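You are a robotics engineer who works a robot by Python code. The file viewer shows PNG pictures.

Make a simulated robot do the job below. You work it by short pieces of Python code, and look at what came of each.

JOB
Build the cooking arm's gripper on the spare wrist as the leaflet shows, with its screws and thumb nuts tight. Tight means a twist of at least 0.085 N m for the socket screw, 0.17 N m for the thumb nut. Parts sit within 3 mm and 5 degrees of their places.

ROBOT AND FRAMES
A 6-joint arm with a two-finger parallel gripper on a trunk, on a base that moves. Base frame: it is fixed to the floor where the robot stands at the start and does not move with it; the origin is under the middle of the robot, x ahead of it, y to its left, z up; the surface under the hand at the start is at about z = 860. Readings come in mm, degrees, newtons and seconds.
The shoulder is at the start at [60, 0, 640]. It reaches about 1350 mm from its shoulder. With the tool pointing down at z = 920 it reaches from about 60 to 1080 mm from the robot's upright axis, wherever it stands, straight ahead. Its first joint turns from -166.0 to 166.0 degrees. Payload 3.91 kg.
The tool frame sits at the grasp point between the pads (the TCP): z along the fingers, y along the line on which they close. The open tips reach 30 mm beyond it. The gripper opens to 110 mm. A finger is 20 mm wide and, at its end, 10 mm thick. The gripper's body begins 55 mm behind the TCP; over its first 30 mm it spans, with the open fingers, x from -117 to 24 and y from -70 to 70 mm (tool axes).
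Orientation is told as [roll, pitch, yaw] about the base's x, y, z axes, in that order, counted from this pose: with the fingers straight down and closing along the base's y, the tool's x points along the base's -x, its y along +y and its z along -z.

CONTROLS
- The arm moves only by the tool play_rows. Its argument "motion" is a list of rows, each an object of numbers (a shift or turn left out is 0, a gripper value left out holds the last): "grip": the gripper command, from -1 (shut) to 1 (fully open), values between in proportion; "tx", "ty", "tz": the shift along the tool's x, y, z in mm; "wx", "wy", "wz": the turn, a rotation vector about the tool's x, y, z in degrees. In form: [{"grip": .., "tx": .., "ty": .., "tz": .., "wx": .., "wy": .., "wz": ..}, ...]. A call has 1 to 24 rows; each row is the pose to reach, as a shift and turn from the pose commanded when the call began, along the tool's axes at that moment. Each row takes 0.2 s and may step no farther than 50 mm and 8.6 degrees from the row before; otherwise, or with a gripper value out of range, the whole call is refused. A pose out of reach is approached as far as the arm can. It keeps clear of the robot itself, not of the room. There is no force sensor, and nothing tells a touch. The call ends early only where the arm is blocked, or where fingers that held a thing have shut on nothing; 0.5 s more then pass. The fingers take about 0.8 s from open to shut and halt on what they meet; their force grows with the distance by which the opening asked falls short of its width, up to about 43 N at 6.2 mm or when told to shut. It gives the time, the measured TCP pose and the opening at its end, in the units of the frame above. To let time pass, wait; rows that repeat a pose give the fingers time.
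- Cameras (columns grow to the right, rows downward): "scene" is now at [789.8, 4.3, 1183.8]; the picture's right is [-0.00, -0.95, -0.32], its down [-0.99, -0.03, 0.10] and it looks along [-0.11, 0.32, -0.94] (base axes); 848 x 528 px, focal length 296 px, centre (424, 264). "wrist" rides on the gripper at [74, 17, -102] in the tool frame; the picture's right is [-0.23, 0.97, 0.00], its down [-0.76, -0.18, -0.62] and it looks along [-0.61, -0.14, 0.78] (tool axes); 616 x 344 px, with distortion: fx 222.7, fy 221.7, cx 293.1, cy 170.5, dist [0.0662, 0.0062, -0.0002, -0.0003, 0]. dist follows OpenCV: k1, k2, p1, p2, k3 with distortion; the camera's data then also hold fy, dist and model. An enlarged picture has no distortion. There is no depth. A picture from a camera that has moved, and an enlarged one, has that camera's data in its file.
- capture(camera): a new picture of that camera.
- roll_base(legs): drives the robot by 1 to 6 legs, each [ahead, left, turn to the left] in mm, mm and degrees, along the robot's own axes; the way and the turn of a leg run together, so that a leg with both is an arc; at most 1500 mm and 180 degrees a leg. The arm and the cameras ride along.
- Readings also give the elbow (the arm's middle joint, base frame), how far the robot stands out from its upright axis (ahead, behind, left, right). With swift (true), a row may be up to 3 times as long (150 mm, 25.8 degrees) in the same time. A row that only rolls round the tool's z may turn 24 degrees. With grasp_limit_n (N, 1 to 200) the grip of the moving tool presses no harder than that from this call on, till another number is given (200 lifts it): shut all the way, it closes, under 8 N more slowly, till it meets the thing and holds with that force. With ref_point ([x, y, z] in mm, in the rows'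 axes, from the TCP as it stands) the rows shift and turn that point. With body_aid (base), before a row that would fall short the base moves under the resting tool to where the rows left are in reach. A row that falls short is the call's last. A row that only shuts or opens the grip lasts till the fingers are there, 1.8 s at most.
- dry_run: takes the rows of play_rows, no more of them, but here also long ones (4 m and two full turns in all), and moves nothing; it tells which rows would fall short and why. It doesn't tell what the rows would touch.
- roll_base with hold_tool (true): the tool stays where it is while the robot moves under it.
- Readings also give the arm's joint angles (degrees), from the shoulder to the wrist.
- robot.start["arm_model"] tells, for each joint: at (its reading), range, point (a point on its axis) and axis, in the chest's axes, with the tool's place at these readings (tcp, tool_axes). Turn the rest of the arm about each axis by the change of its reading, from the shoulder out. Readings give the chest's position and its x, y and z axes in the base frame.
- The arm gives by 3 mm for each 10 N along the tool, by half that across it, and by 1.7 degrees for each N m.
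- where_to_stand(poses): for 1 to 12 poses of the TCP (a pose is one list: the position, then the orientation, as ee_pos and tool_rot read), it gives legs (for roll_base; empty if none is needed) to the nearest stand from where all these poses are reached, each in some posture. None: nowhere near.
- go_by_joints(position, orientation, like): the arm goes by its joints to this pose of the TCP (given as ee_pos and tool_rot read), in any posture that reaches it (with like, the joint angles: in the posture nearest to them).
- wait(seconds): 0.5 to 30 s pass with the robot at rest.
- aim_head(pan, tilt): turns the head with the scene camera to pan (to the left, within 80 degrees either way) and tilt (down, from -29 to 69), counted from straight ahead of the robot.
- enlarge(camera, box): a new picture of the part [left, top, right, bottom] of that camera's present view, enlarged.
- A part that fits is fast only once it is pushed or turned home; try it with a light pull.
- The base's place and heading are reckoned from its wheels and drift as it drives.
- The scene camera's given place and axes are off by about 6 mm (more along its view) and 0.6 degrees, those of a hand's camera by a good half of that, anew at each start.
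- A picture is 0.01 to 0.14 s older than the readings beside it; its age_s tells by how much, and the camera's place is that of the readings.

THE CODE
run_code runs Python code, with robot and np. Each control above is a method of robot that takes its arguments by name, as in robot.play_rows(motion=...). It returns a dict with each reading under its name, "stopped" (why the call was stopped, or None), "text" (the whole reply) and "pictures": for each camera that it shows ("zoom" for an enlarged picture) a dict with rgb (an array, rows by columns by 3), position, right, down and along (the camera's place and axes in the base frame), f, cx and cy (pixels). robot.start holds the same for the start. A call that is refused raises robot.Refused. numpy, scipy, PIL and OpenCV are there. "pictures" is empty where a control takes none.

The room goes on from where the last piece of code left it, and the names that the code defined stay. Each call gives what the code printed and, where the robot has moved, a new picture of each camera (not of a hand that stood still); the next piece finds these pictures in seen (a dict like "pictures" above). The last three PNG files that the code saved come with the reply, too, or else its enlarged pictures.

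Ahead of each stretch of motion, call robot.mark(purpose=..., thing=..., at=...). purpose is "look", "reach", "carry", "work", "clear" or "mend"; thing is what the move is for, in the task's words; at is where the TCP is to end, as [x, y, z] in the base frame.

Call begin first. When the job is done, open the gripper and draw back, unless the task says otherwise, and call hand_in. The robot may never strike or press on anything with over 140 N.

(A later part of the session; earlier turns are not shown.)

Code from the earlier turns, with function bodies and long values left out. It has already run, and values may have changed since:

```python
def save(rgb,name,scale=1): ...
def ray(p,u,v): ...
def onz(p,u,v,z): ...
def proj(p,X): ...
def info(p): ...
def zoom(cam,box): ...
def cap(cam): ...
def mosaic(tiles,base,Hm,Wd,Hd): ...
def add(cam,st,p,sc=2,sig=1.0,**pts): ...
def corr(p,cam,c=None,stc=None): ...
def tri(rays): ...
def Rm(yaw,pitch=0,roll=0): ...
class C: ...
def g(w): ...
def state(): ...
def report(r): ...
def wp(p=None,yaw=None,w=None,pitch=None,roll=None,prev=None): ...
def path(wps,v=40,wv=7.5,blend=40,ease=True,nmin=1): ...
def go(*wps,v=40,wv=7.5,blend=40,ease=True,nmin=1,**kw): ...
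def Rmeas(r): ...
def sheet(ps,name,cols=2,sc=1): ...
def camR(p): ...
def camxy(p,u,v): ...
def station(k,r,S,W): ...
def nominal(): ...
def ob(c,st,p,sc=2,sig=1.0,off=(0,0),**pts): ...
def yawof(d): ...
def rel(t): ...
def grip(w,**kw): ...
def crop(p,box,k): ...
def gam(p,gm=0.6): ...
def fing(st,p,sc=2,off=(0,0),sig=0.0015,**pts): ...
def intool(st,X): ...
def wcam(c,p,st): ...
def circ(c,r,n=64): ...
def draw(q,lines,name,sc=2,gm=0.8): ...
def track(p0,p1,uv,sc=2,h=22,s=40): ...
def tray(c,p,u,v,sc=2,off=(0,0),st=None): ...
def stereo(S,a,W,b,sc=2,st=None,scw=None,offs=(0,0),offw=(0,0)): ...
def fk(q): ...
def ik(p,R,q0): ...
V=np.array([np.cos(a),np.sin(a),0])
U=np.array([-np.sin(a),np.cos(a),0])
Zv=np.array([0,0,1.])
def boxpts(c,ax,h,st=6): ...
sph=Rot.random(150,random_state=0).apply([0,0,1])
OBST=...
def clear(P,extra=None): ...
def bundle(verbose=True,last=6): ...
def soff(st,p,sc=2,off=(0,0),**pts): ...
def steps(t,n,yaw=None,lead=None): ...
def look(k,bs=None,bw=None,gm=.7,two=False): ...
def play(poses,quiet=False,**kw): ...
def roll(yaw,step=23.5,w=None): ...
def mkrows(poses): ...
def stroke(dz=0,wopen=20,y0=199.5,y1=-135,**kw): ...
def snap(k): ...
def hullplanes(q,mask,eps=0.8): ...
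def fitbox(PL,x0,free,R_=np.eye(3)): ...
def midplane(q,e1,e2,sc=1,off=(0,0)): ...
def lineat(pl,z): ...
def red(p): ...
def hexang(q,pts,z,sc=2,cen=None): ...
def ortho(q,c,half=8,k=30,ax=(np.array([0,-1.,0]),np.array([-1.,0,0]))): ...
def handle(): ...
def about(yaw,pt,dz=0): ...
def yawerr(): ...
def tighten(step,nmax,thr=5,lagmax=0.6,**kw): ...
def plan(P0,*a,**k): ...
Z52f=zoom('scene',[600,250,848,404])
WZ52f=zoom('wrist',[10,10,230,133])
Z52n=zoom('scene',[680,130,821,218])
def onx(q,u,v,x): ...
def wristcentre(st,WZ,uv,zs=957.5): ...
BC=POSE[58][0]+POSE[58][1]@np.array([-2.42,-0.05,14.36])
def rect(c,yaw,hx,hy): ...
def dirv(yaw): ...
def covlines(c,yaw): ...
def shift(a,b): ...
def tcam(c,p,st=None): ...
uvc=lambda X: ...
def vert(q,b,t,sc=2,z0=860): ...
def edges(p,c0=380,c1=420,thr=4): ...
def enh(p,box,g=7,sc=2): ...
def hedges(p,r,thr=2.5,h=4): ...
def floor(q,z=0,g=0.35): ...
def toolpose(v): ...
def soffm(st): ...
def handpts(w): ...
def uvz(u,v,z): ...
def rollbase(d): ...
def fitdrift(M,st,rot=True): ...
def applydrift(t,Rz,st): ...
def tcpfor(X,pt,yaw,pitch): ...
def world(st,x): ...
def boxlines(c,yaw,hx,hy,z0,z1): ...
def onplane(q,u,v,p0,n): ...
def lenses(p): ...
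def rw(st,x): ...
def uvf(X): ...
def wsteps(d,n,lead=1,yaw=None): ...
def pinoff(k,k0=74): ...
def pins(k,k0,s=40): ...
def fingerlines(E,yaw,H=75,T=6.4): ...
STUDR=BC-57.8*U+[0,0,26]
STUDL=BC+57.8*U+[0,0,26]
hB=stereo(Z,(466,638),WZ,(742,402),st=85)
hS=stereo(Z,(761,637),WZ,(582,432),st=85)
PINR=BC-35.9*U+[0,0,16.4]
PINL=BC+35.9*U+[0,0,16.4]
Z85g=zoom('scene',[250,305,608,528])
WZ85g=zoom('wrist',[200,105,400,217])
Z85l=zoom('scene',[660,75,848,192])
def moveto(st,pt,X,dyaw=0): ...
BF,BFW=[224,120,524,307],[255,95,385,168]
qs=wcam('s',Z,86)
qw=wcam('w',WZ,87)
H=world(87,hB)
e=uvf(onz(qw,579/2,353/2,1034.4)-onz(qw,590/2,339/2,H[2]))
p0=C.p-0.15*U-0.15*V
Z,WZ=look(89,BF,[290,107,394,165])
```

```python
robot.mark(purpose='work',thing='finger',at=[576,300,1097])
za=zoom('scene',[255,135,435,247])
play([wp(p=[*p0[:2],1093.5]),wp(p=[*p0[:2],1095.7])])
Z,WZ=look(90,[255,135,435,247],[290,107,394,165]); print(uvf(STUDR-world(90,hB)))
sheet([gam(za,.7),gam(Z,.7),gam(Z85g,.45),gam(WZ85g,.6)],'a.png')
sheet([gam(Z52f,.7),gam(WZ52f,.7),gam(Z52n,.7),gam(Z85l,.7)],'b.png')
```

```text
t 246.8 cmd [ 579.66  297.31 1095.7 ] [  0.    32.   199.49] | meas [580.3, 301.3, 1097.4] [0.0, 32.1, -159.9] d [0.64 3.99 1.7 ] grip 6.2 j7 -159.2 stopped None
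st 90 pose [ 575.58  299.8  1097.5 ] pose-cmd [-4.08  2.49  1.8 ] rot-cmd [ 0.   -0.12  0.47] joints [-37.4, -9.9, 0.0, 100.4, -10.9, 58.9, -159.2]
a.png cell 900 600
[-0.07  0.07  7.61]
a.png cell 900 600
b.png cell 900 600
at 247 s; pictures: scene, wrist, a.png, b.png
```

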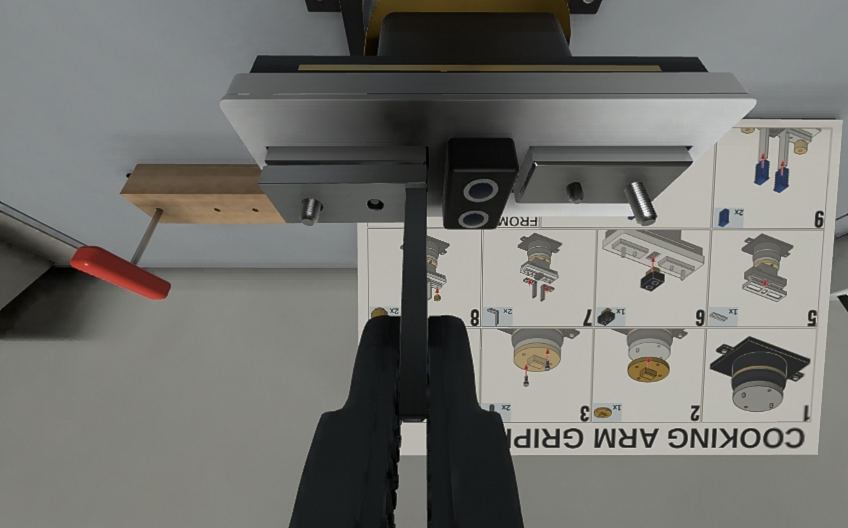

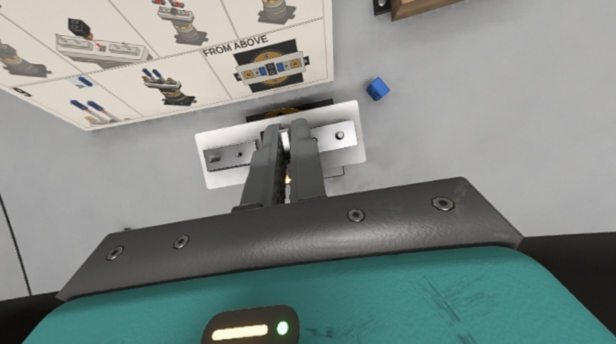

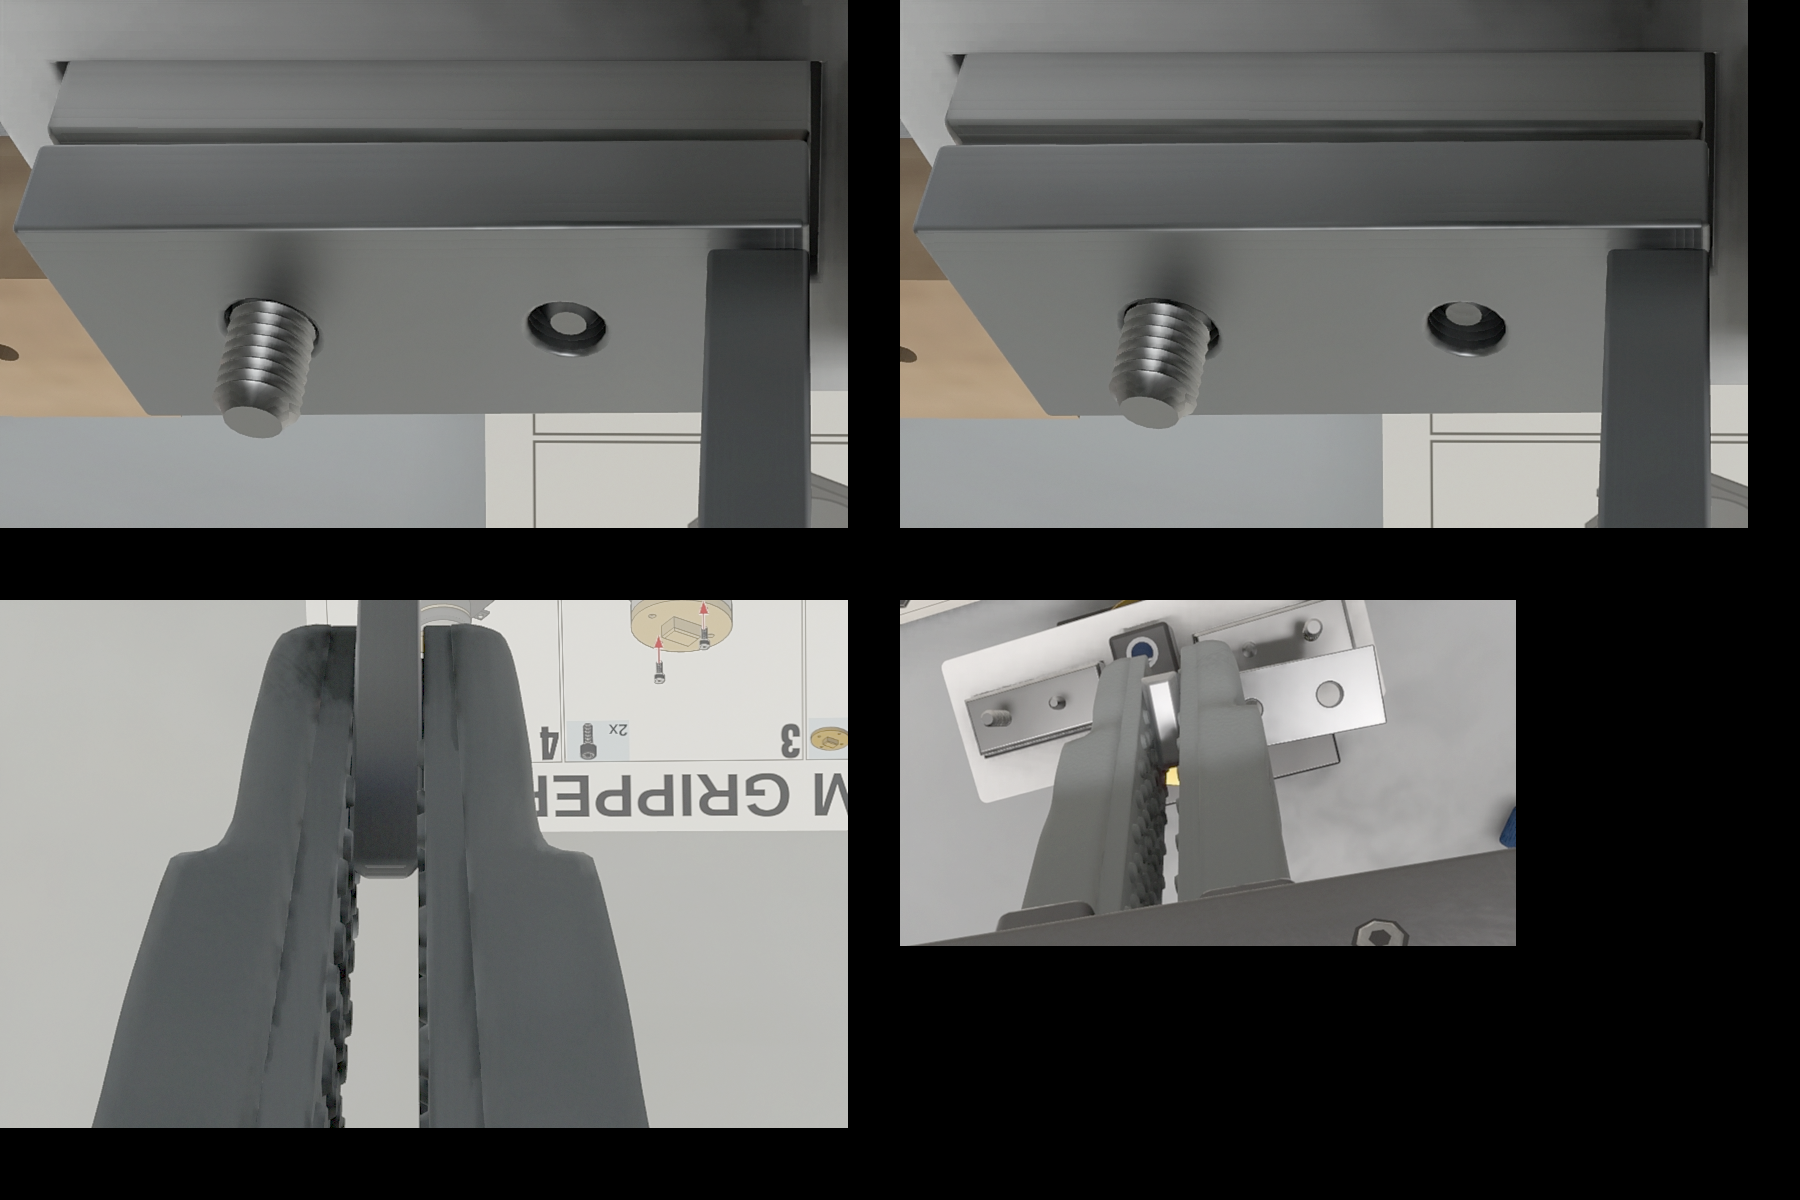

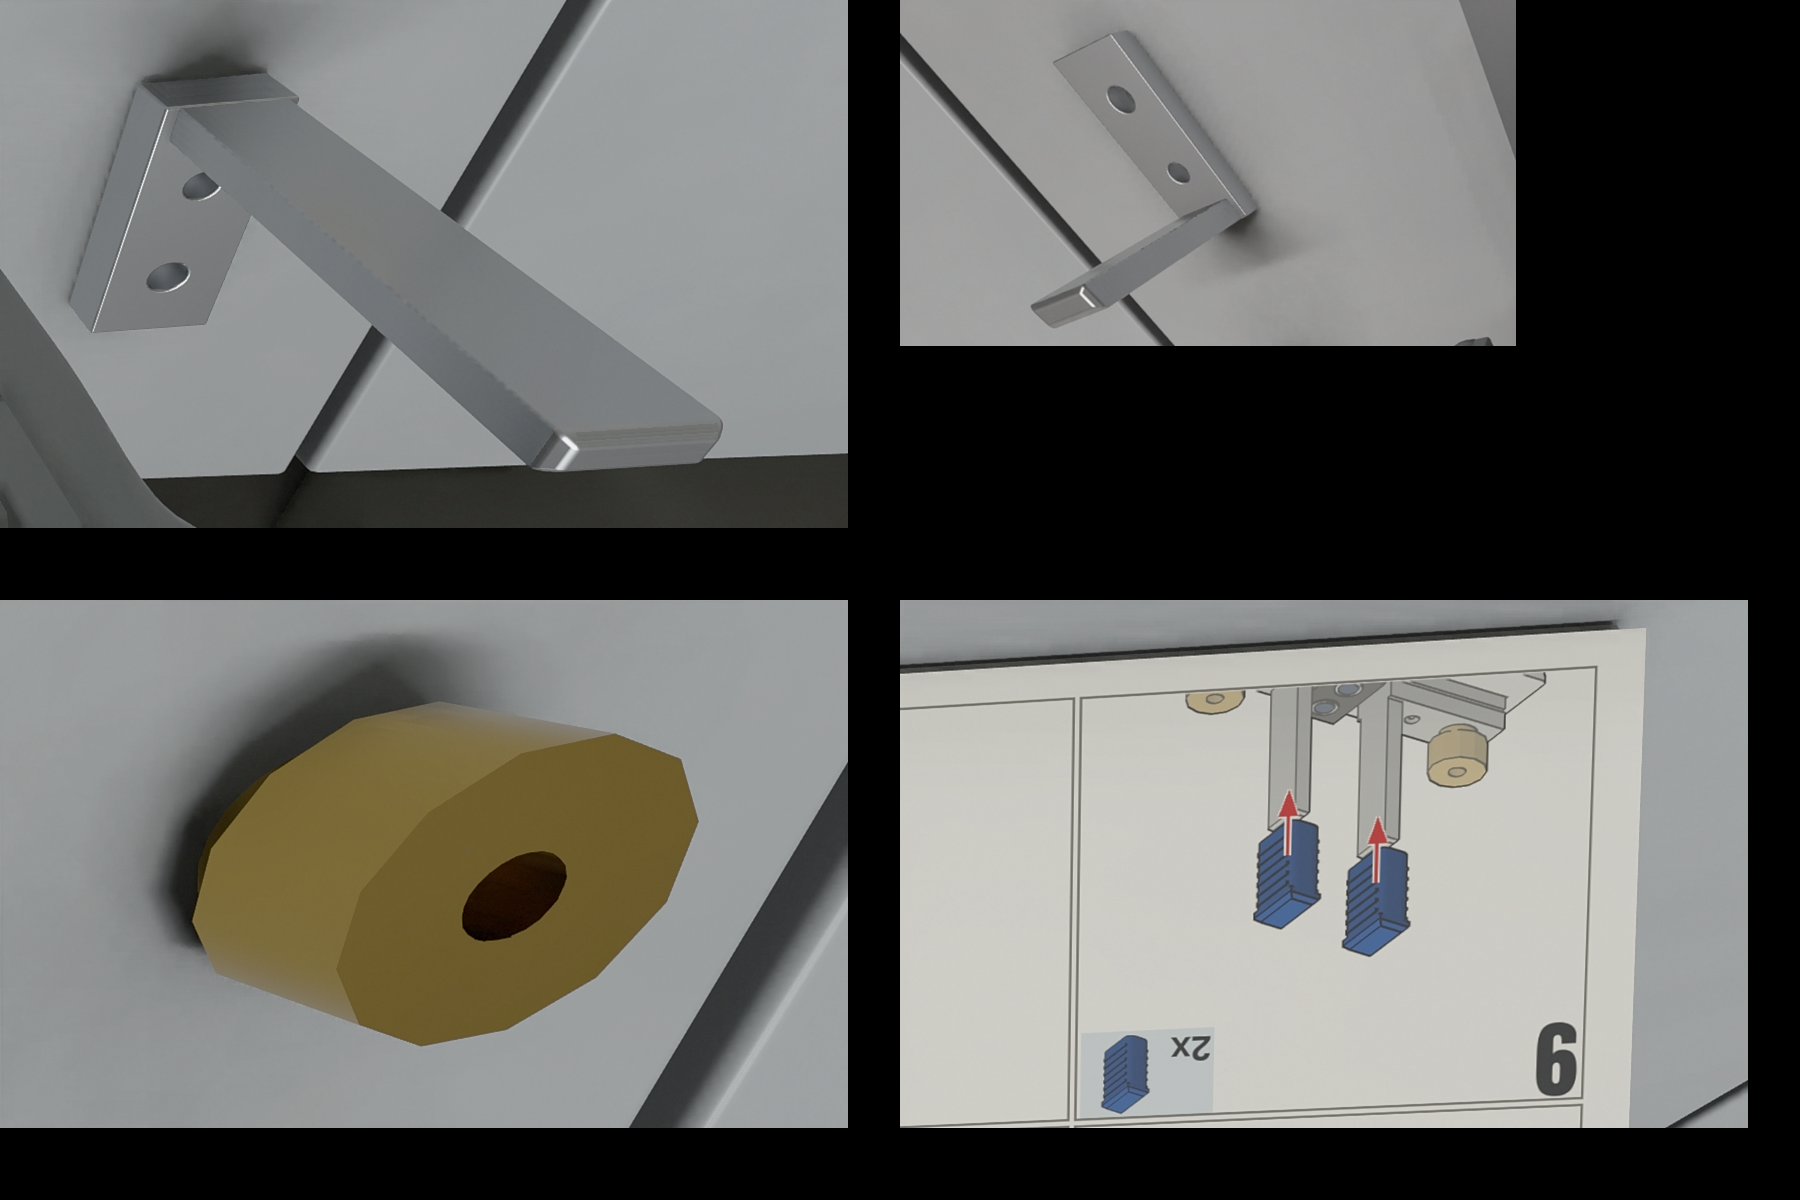

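```python
q=tcam('s',Z85g,85)
for n,(u,v) in dict(tipo=(272,650),mid=(236,815),sh=(168,863),bot=(91,1127),botin=(308,1127),rtipo=(512,650),rsh=(597,862),rbot=(650,1127),rbotin=(430,1127)).items(): print(n,onplane(q,u,v-600,[-9,0,0],np.array([1.,0,0])))
q=tcam('w',WZ85g,85)
for n,(u,v) in dict(sh=(1259,705),top=(1288,878),topin=(1180,895),car=(1293,881),carin=(1200,893)).items(): print('w',n,onplane(q,u-900,v-600,[9.5,0,0],np.array([1.,0,0])))
print(stereo(Z85g,(168,263),WZ85g,(359,105),sc=1,st=85))
X=[world(52,stereo(Z52f,a,WZ52f,b,sc=1,st=52)) for a,b in (((167,277),(221,99)),((167,109),(344,217)),((93,332),(211,35)),((206,323),(153,62)))]; print(np.array(X))
d=X[1]-X[2]; FY1=np.degrees(np.arctan2(d[1],d[0])); FE1=X[0]+40.3*dirv(FY1); FE1[2]=X[0][2]-7.6; print(FY1,FE1)
Ls=fingerlines(FE1,FY1,H=74,T=6.8)
q=wcam('s',Z52n,52); NUT1=onz(q,514,296,FE1[2]+17.4); vs=np.array([onz(q,u,v-600,NUT1[2]) for u,v in [(614,734),(681,759),(699,822),(668,902),(597,977),(507,1029),(421,1047),(359,1025),(336,968),(360,891),(430,812),(522,753)]]); d=vs-vs.mean(0); print(NUT1,vs.mean(0),np.linalg.norm(d,axis=1).mean(),np.degrees(np.arctan2(d[:,1],d[:,0]))%30)
sheet([draw(wcam('s',Z52f,52),Ls,None,1),draw(wcam('w',WZ52f,52),Ls,None,1)],'a.png')
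```

```text
tipo [-9.   13.52 26.14]
mid [-9.   13.04  4.91]
sh [-9.   17.77  0.44]
bot [ -9.    17.37 -16.85]
botin [ -9.     3.8  -16.85]
rtipo [ -9.   -14.08  26.02]
rsh [ -9.   -18.1    0.46]
rbot [ -9.   -17.51 -16.85]
rbotin [ -9.    -3.81 -16.85]
w sh [ 9.5  17.83  0.68]
w top [  9.5   17.98 -41.84]
w topin [  9.5    4.08 -41.73]
w car [  9.5   18.53 -42.49]
w carin [  9.5    6.7  -41.95]
[ 3.98 20.03  8.48  4.9 ]
[[ 627.97 -168.44  866.97]
 [ 661.03 -143.6   867.42]
 [ 611.65 -163.61  867.18]
 [ 619.47 -183.94  866.55]]
22.053728560041584 [ 665.32 -153.31  859.37]
[ 726.12 -147.17  876.77] [ 726.08 -147.22  876.77] 11.567080992064147 [14.53 14.04 13.94 14.12 14.39 14.17 14.21 14.14 13.61 13.94 13.72 14.1 ]
a.png cell 900 600
at 247 s; pictures: a.png
```

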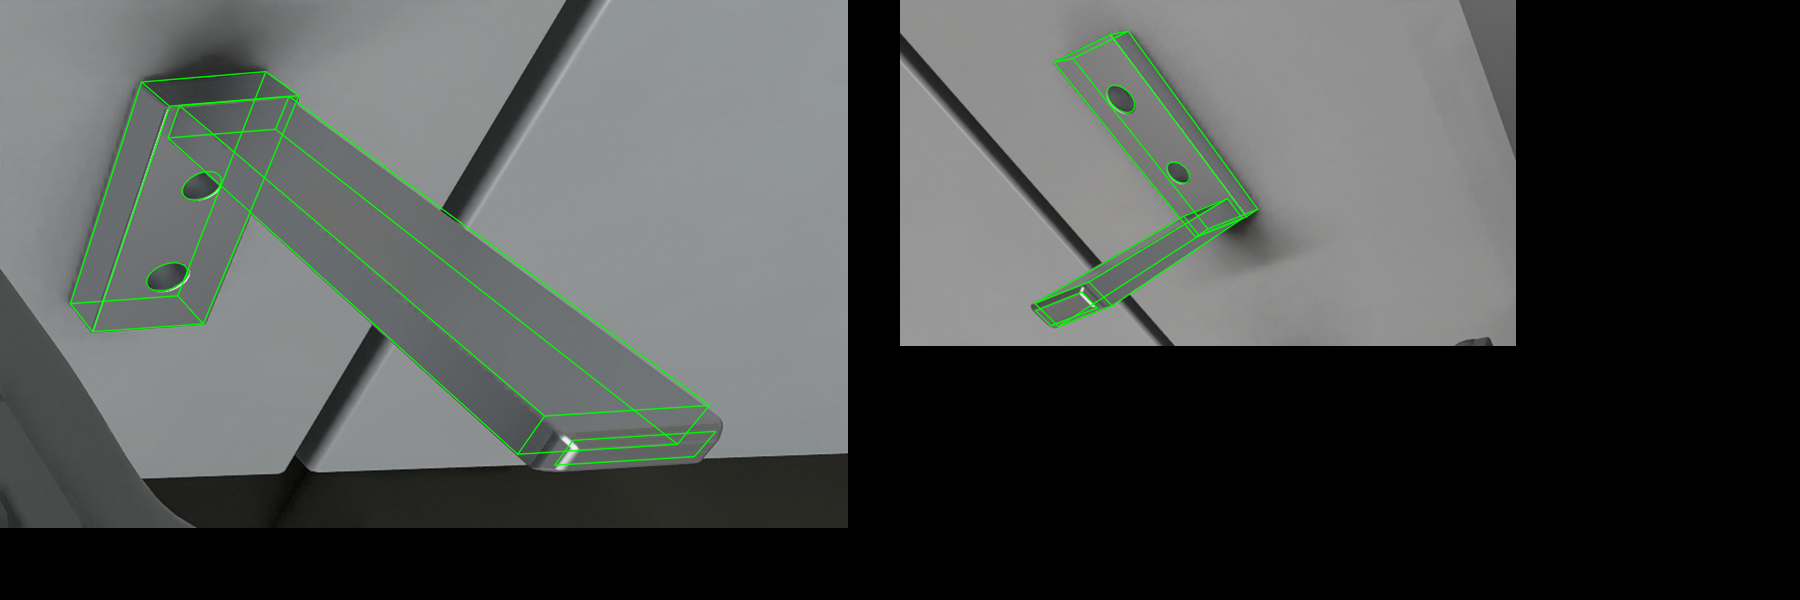

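```python
def handpts(w):
    L=[boxpts([0,0,-100],np.eye(3),[30,75,45],8)]
    for t in np.linspace(0,1.25,9): L.append(np.array([-70,0,-50])*(1-t)+np.array([-110,0,-131])*t+24*sph)
    L+=[np.array([-100,0,-72])+20*sph,np.array([81,19,-111])+33*sph,np.array([50,12,-120])+24*sph]
    L+=[np.array([0,0,-z])+55*sph for z in (150,180,205)]
    for sg in (1,-1): L+=[boxpts([0,sg*(w/2+7.5),-27],np.eye(3),[10,7.5,28],4),boxpts([0,sg*(w/2+5),15],np.eye(3),[10,5,15],4)]
    return np.concatenate(L)
BLR=BC-21*U+[0,0,85]; BLL=BC+21*U+[0,0,85]
OBST['bladeR']=boxpts(BLR-[0,0,34],[U,V,Zv],[3.4,9,34],3)
PAD1=np.array([676,217,860.]); PAD2=np.array([525,131,860.]); OBST['pads']=np.vstack([boxpts(p+[0,0,23],np.eye(3),[14,14,23]) for p in (PAD1,PAD2)])
OBST['f1']=boxpts(FE1-3.4*dirv(FY1)+[0,0,38],[dirv(FY1),dirv(FY1+90),Zv],[3.4,9,37.5],3)
G1c=FE1-3.4*dirv(FY1)+[0,0,63]; G1=tcpfor(G1c,[0,0,18],FY1+90,0); bias=np.array([-2.5,1.5,0.5])
zt=Rm(*C.e)[:,2]; pd=C.p+[0,0,-1.0]
P=plan([wp(p=pd,w=0),wp(p=pd,w=26)],[dict(p=pd-52*zt),dict(p=uvz(-130,560,1100),yaw=160,pitch=14),dict(p=G1+[0,0,70]-bias,yaw=FY1+90,pitch=0),dict(p=G1+[0,0,33]-bias)],blend=25,v=46,wv=8.2)
clear(P[1:]); print(np.array([np.append(uvc(q[:3]),q[3:5]) for q in P]).round(0))
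```

```text
rows 16 clearance {'asm': (30, 0), 'bladeR': (0, 0), 'f1': (11, 15)}
[[  87.  646. 1095.  199.   32.]
 [  87.  646. 1095.  199.   32.]
 [  87.  636. 1110.  199.   32.]
 [  75.  616. 1135.  197.   31.]
 [  35.  604. 1130.  190.   28.]
 [  -5.  594. 1122.  183.   24.]
 [ -45.  583. 1115.  175.   21.]
 [ -85.  572. 1108.  168.   18.]
 [-125.  562. 1100.  161.   14.]
 [-164.  562. 1087.  153.   12.]
 [-202.  564. 1073.  145.   10.]
 [-241.  567. 1058.  138.    8.]
 [-279.  569. 1044.  130.    5.]
 [-318.  571. 1029.  122.    3.]
 [-356.  574. 1013.  115.    1.]
 [-369.  574.  988.  112.    0.]
 [-369.  574.  973.  112.    0.]]
at 247 s; pictures: none, as the robot has not moved
```

```python
P=plan([wp(p=pd,w=0),wp(p=pd,w=26),wp(p=pd-14*zt,w=26),wp(p=pd-38*zt,w=26)],[dict(p=pd-55*zt-15*U),dict(p=uvz(-130,560,1095),yaw=160,pitch=14),dict(p=G1+[0,0,70]-bias,yaw=FY1+90,pitch=0),dict(p=G1+[0,0,33]-bias)],blend=25,v=46,wv=8.2)
clear(P[1:]); print(np.array([np.append(uvc(q[:3]),q[3:5]) for q in P[:7]]).round(0))
robot.mark(purpose='clear',thing='finger',at=[round(float(x)) for x in pd-38*zt]); play(P[:2],quiet=True)
robot.mark(purpose='reach',thing='finger',at=[round(float(x),1) for x in G1]); play(P[2:])
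Z,WZ=look(91,[234,170,594,394],[220,20,400,121],two=True); print(intool(91,G1c))
Ls=fingerlines(FE1,FY1,H=74.5,T=6.8); _=draw(wcam('s',Z,91),Ls,'a.png'); _=draw(wcam('w',WZ,91),Ls,'b.png')
```

```text
rows 18 clearance {'asm': (30, 0), 'bladeR': (0, 0), 'f1': (11, 17)}
[[  87.  646. 1095.  199.   32.]
 [  87.  646. 1095.  199.   32.]
 [  87.  638. 1107.  199.   32.]
 [  87.  626. 1127.  199.   32.]
 [  75.  619. 1137.  199.   32.]
 [  44.  609. 1135.  194.   29.]
 [   8.  599. 1127.  187.   26.]]
t 251.6 cmd [ 664.67 -156.09  972.87] [  0.     0.   112.05] | meas [669.9, -153.8, 974.9] [0.0, -0.1, 112.5] d [5.23 2.29 2.03] grip 25.9 j7 -123.8 stopped None
st 91 pose [ 665.32 -154.52  974.63] pose-cmd [0.65 1.57 1.76] rot-cmd [0.07 0.06 0.35] joints [11.5, -0.1, 0.0, 100.2, 0.1, 79.7, -123.8]
[-1.06  2.91 52.26]
at 252 s; pictures: scene, wrist, a.png, b.png
```

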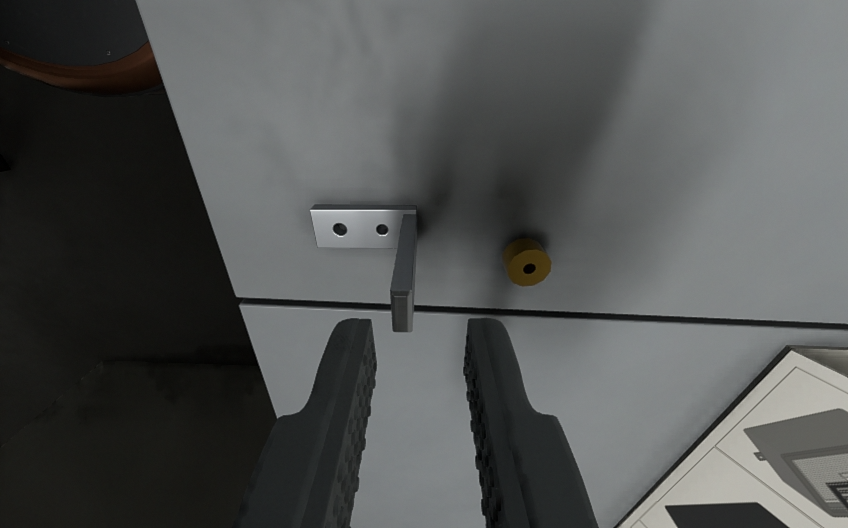

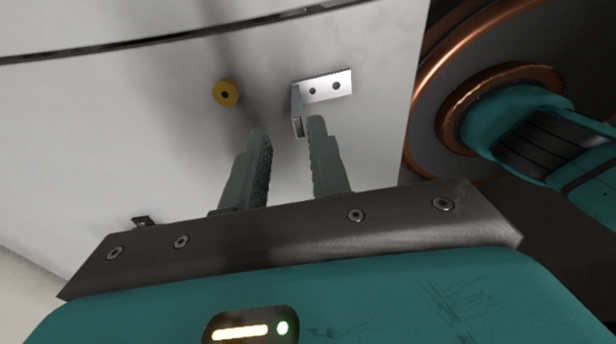

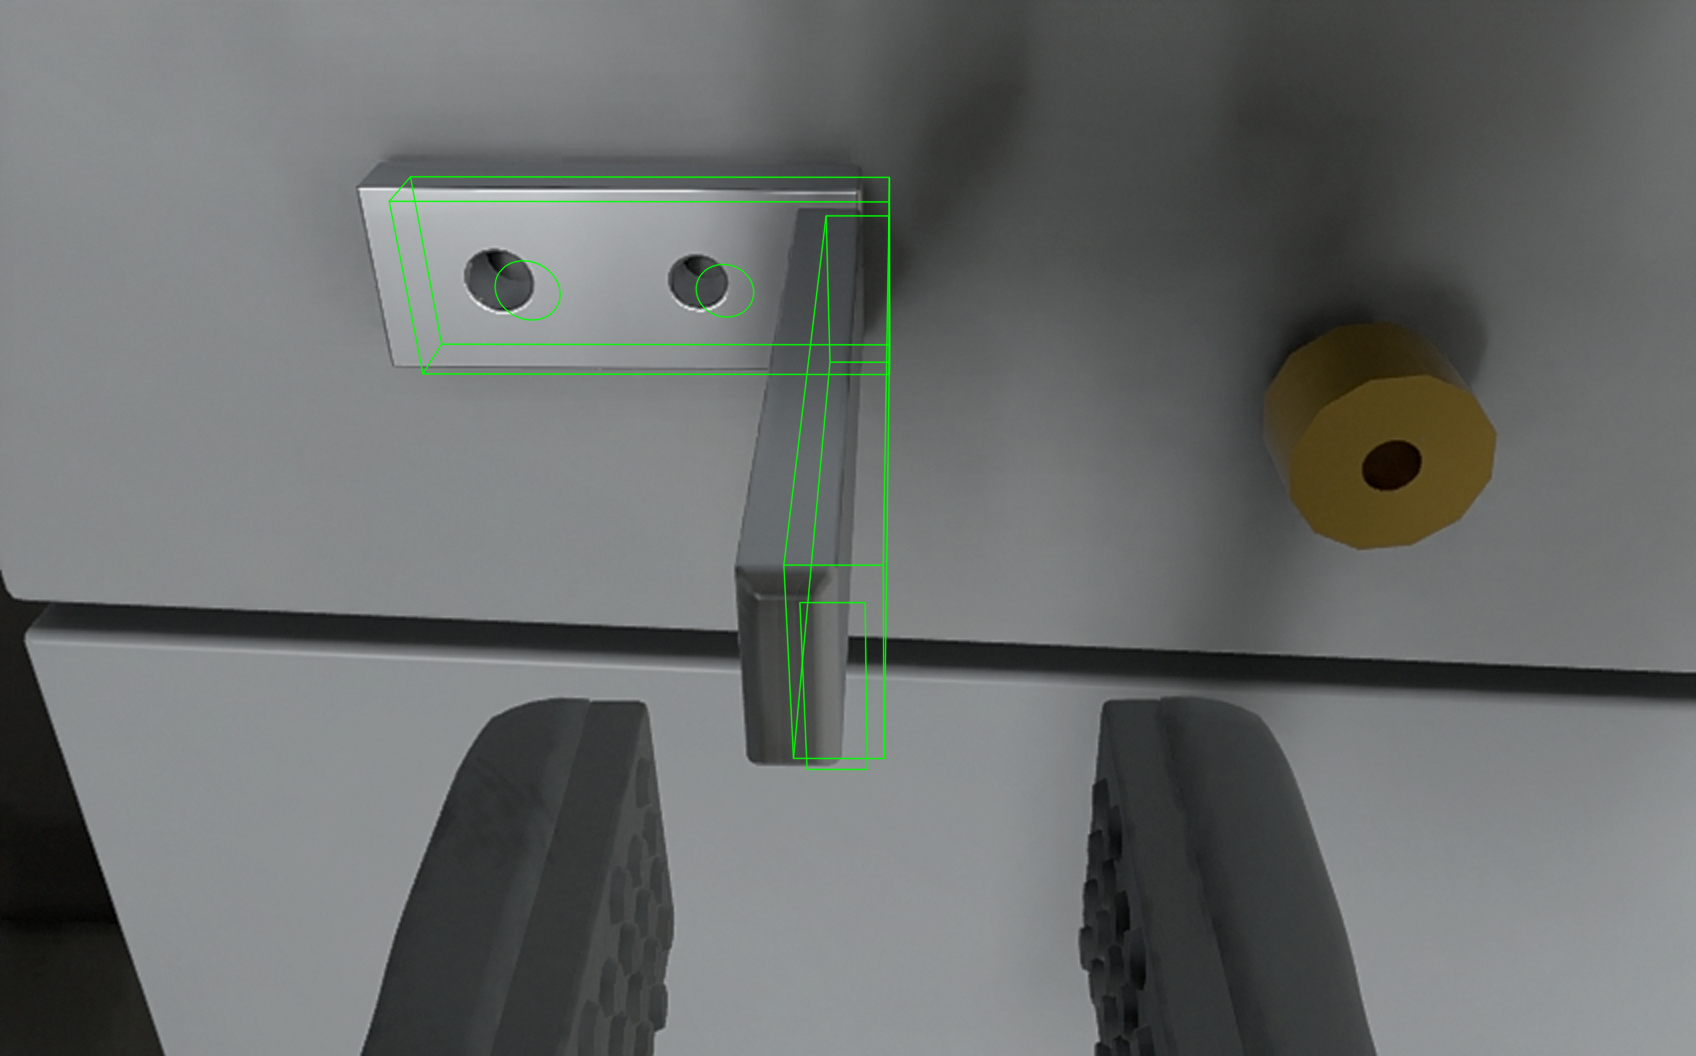

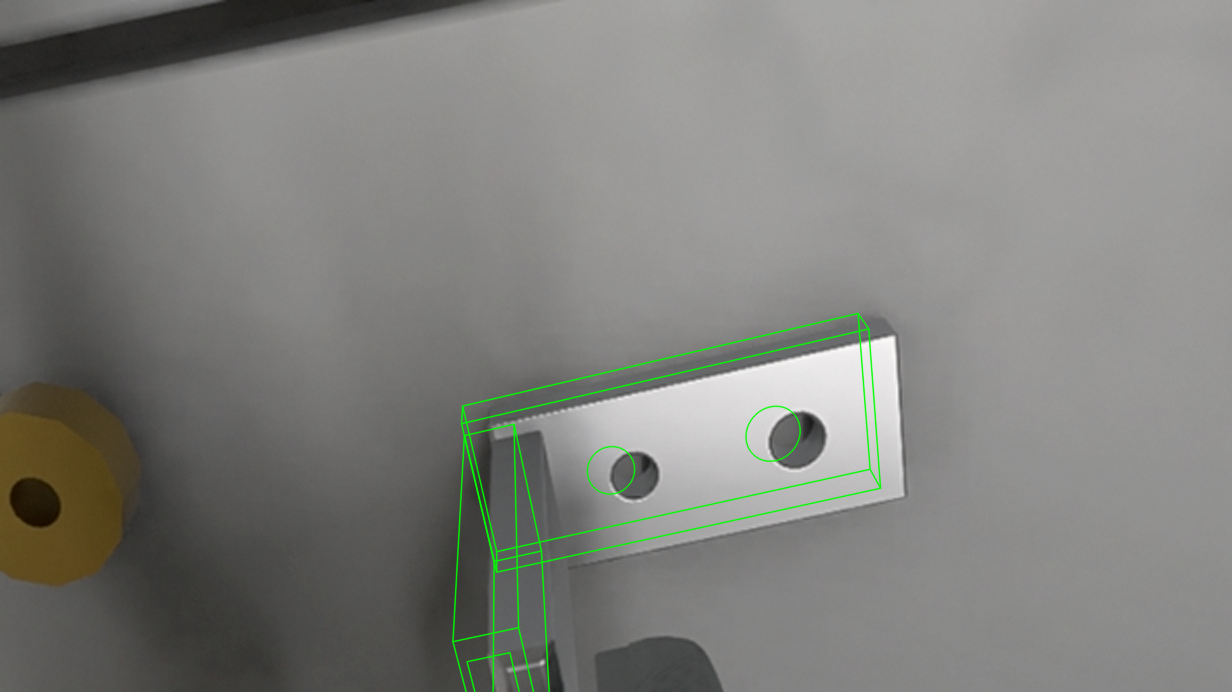

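```python
a=stereo(Z,(499,281),WZ,(798,440),st=91); b=stereo(Z,(698,283),WZ,(635,476),st=91); n=stereo(Z,(1391,465),WZ,(35,502),st=91); print(a,b,n)
M=[(world(91,a),X[0]),(world(91,n),NUT1),(BC,BC),(BC,BC)]; t,Rz=fitdrift(M,91); applydrift(t,Rz,91)
NUT1=world(91,n); A,B=world(91,a),world(91,b); q=wcam('s',Z,91); d=onz(q,860/2,192/2,A[2])-onz(q,360/2,188/2,A[2]); FY1=np.degrees(np.arctan2(d[1],d[0])); print(FY1,np.degrees(np.arctan2(*(B-A)[1::-1])),NUT1,A)
G1c=B+14.9*dirv(FY1)+[0,0,55.4]; e=intool(91,G1c)-[0,0,18]; print(e)
play(steps(e-[0,0.8,0],5,lead=2,yaw=FY1+90-0.3))
snap(92); e=intool(92,G1c); print(e)
t=[0,e[1]*0.7,0] if abs(e[1])>0.7 else [0,0,0]
play(([wp(p=rel(t),w=16)] if t[1] else [])+[wp(p=rel(t),w=0)],grasp_limit_n=200)
Z,WZ=look(93,[244,190,504,352],[270,50,400,123],two=True)
```

```text
[ -2.58  42.8  107.31   0.22] [ -2.32  20.73 107.12   0.2 ] [ 15.58 -56.09  97.16   0.02]
drift 0.3656558164237006 [ 2.14 -3.96  0.  ] res [0.19 0.41 0.29 0.29]
22.012055521965852 22.083692150180283 [ 726.09 -146.76  877.42] [ 627.86 -168.29  867.34]
[-2.2   5.86 33.72]
t 253.6 cmd [ 662.29 -155.69  939.15] [  0.     0.   111.71] | meas [663.8, -151.6, 939.9] [0.1, -0.1, 111.8] d [1.51 4.09 0.75] grip 25.9 j7 -123.0 stopped None
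st 92 pose [ 661.36 -152.49  940.2 ] pose-cmd [-0.92  3.2   1.04] rot-cmd [0.09 0.08 0.4 ] joints [11.4, -0.3, 0.0, 104.1, 0.1, 76.1, -123.0]
[ 2.1  -0.01 17.27]
t 254.3 cmd [ 662.29 -155.69  939.15] [  0.     0.   111.71] | meas [663.3, -151.0, 941.6] [0.2, -0.1, 111.8] d [1.01 4.69 2.45] grip 5.8 j7 -123.0 stopped None
st 93 pose [ 661.45 -152.23  941.29] pose-cmd [-0.83  3.47  2.14] rot-cmd [0.09 0.19 0.38] joints [11.4, -0.3, 0.0, 104.0, 0.1, 76.3, -123.0]
at 254 s; pictures: scene, wrist, a.png, b.png
```

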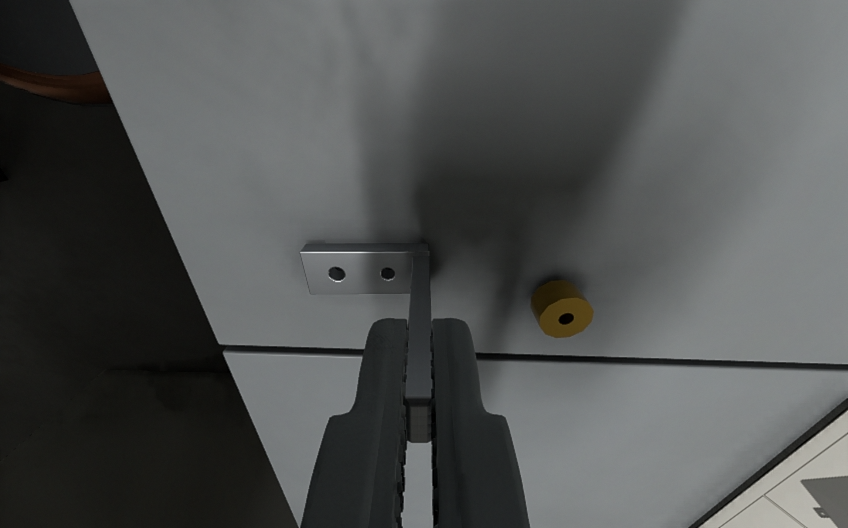

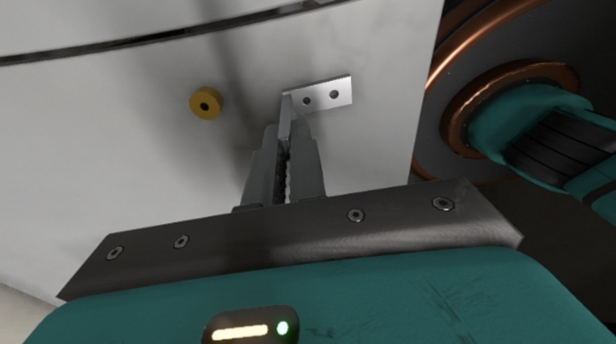

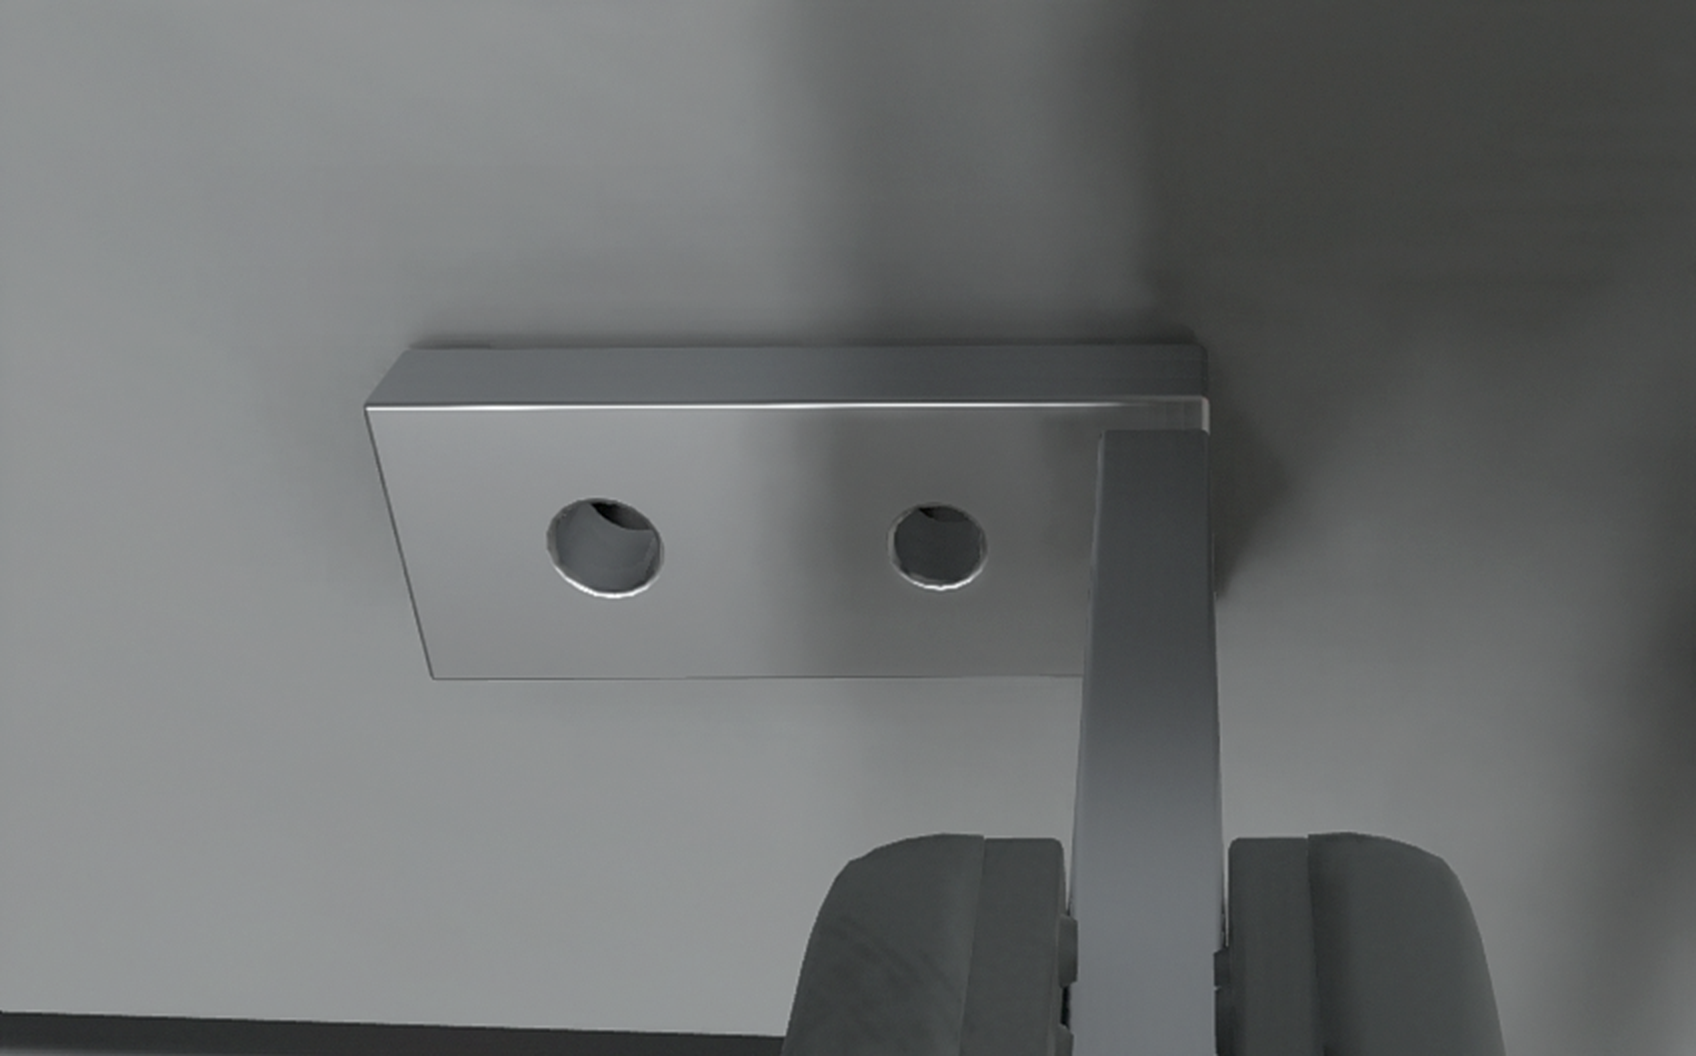

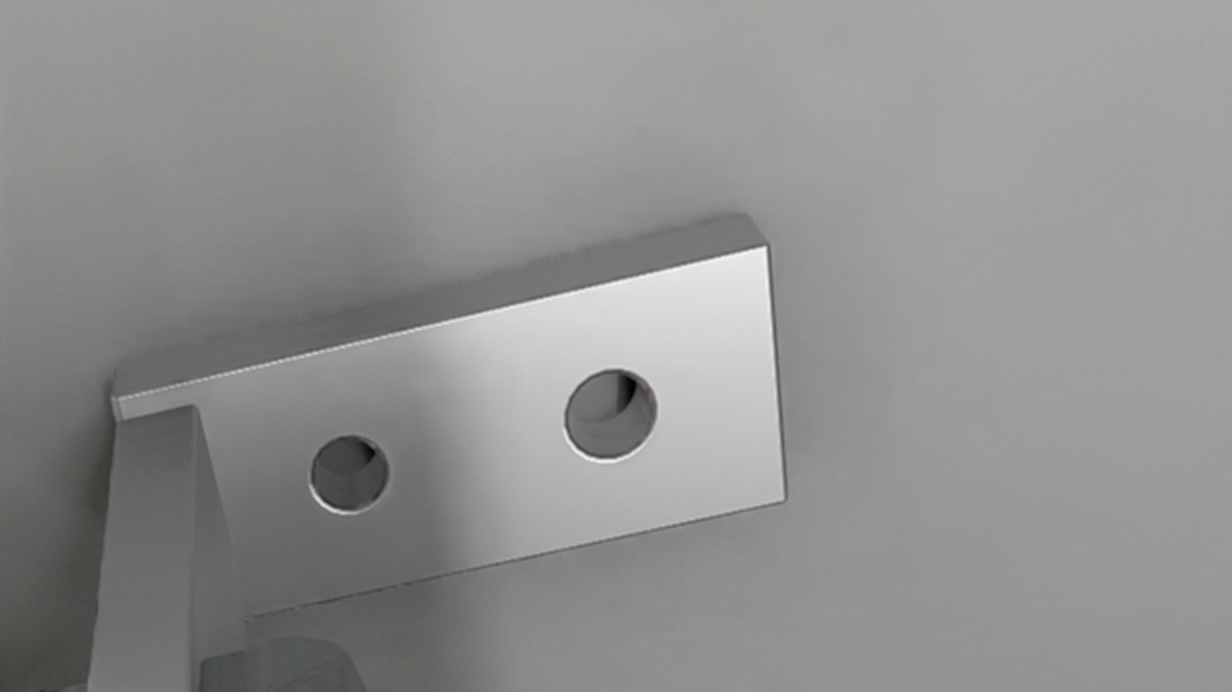

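```python
hB=stereo(Z,(605,548),WZ,(610,416),st=93); hS=stereo(Z,(937,547),WZ,(349,475),st=93); print(hB,hS)
OBST.pop('f1')
hov=tcpfor(STUDL+[0,0,27],hB[:3],19.5,0)-[-2,1.3,0.5]
fpts=np.vstack([boxpts([2,23.5,77],np.eye(3),[10.5,27,3.8],4),boxpts([2,0,50],np.eye(3),[9,3.4,25],4)])
P=path([dict(p=C.p+[0,0,50],yaw=108),dict(p=uvz(-110,575,1135),yaw=62),dict(p=uvz(125,598,1145),yaw=24),dict(p=hov,yaw=19.6)],blend=50,v=46,wv=8.2)
clear(P,fpts); print(np.array([np.append(uvc(q[:3]),q[3:5]) for q in P]).round(0))
```

```text
[ 3.01 36.58 73.1   0.15] [ 3.   14.54 73.06  0.14]
rows 16 clearance {'asm': (19, 15), 'bladeR': (28, 14)}
[[-368.  572.  957.  110.    0.]
 [-357.  572.  989.  107.    0.]
 [-322.  573. 1015.  100.    0.]
 [-284.  573. 1037.   93.    0.]
 [-246.  574. 1058.   86.    0.]
 [-207.  574. 1080.   79.    0.]
 [-169.  574. 1102.   73.    0.]
 [-130.  575. 1122.   66.    0.]
 [ -88.  577. 1134.   59.    0.]
 [ -45.  581. 1138.   51.    0.]
 [  -1.  586. 1140.   44.    0.]
 [  43.  590. 1142.   37.    0.]
 [  86.  595. 1143.   30.    0.]
 [ 124.  615. 1142.   23.    0.]
 [ 130.  642. 1137.   21.    0.]
 [ 131.  657. 1134.   20.    0.]]
at 254 s; pictures: none, as the robot has not moved
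```

```python
robot.mark(purpose='carry',thing='finger',at=[round(float(x),1) for x in hov+[-2,1.3,-35]])
play(P)
BF,BFW=[274,190,534,352],[250,45,400,129]
Z,WZ=look(94,BF,BFW,two=True); print(uvf(STUDL-world(94,hB)),uvf(PINL-world(94,hS)))
```

```text
t 258.8 cmd [ 575.32  342.92 1134.09] [ 0.   0.  19.6] | meas [572.5, 346.1, 1134.2] [-0.1, -0.3, 19.8] d [-2.82  3.18  0.11] grip 5.7 j7 18.4 stopped None
st 94 pose [ 568.4   344.34 1134.03] pose-cmd [-6.93  1.42 -0.06] rot-cmd [ 0.06 -0.29  0.54] joints [-38.1, 3.0, 0.0, 80.1, -0.1, 96.5, 18.4]
[ -1.68   4.64 -26.4 ] [ -1.54   4.38 -36.06]
at 259 s; pictures: scene, wrist, a.png, b.png
```

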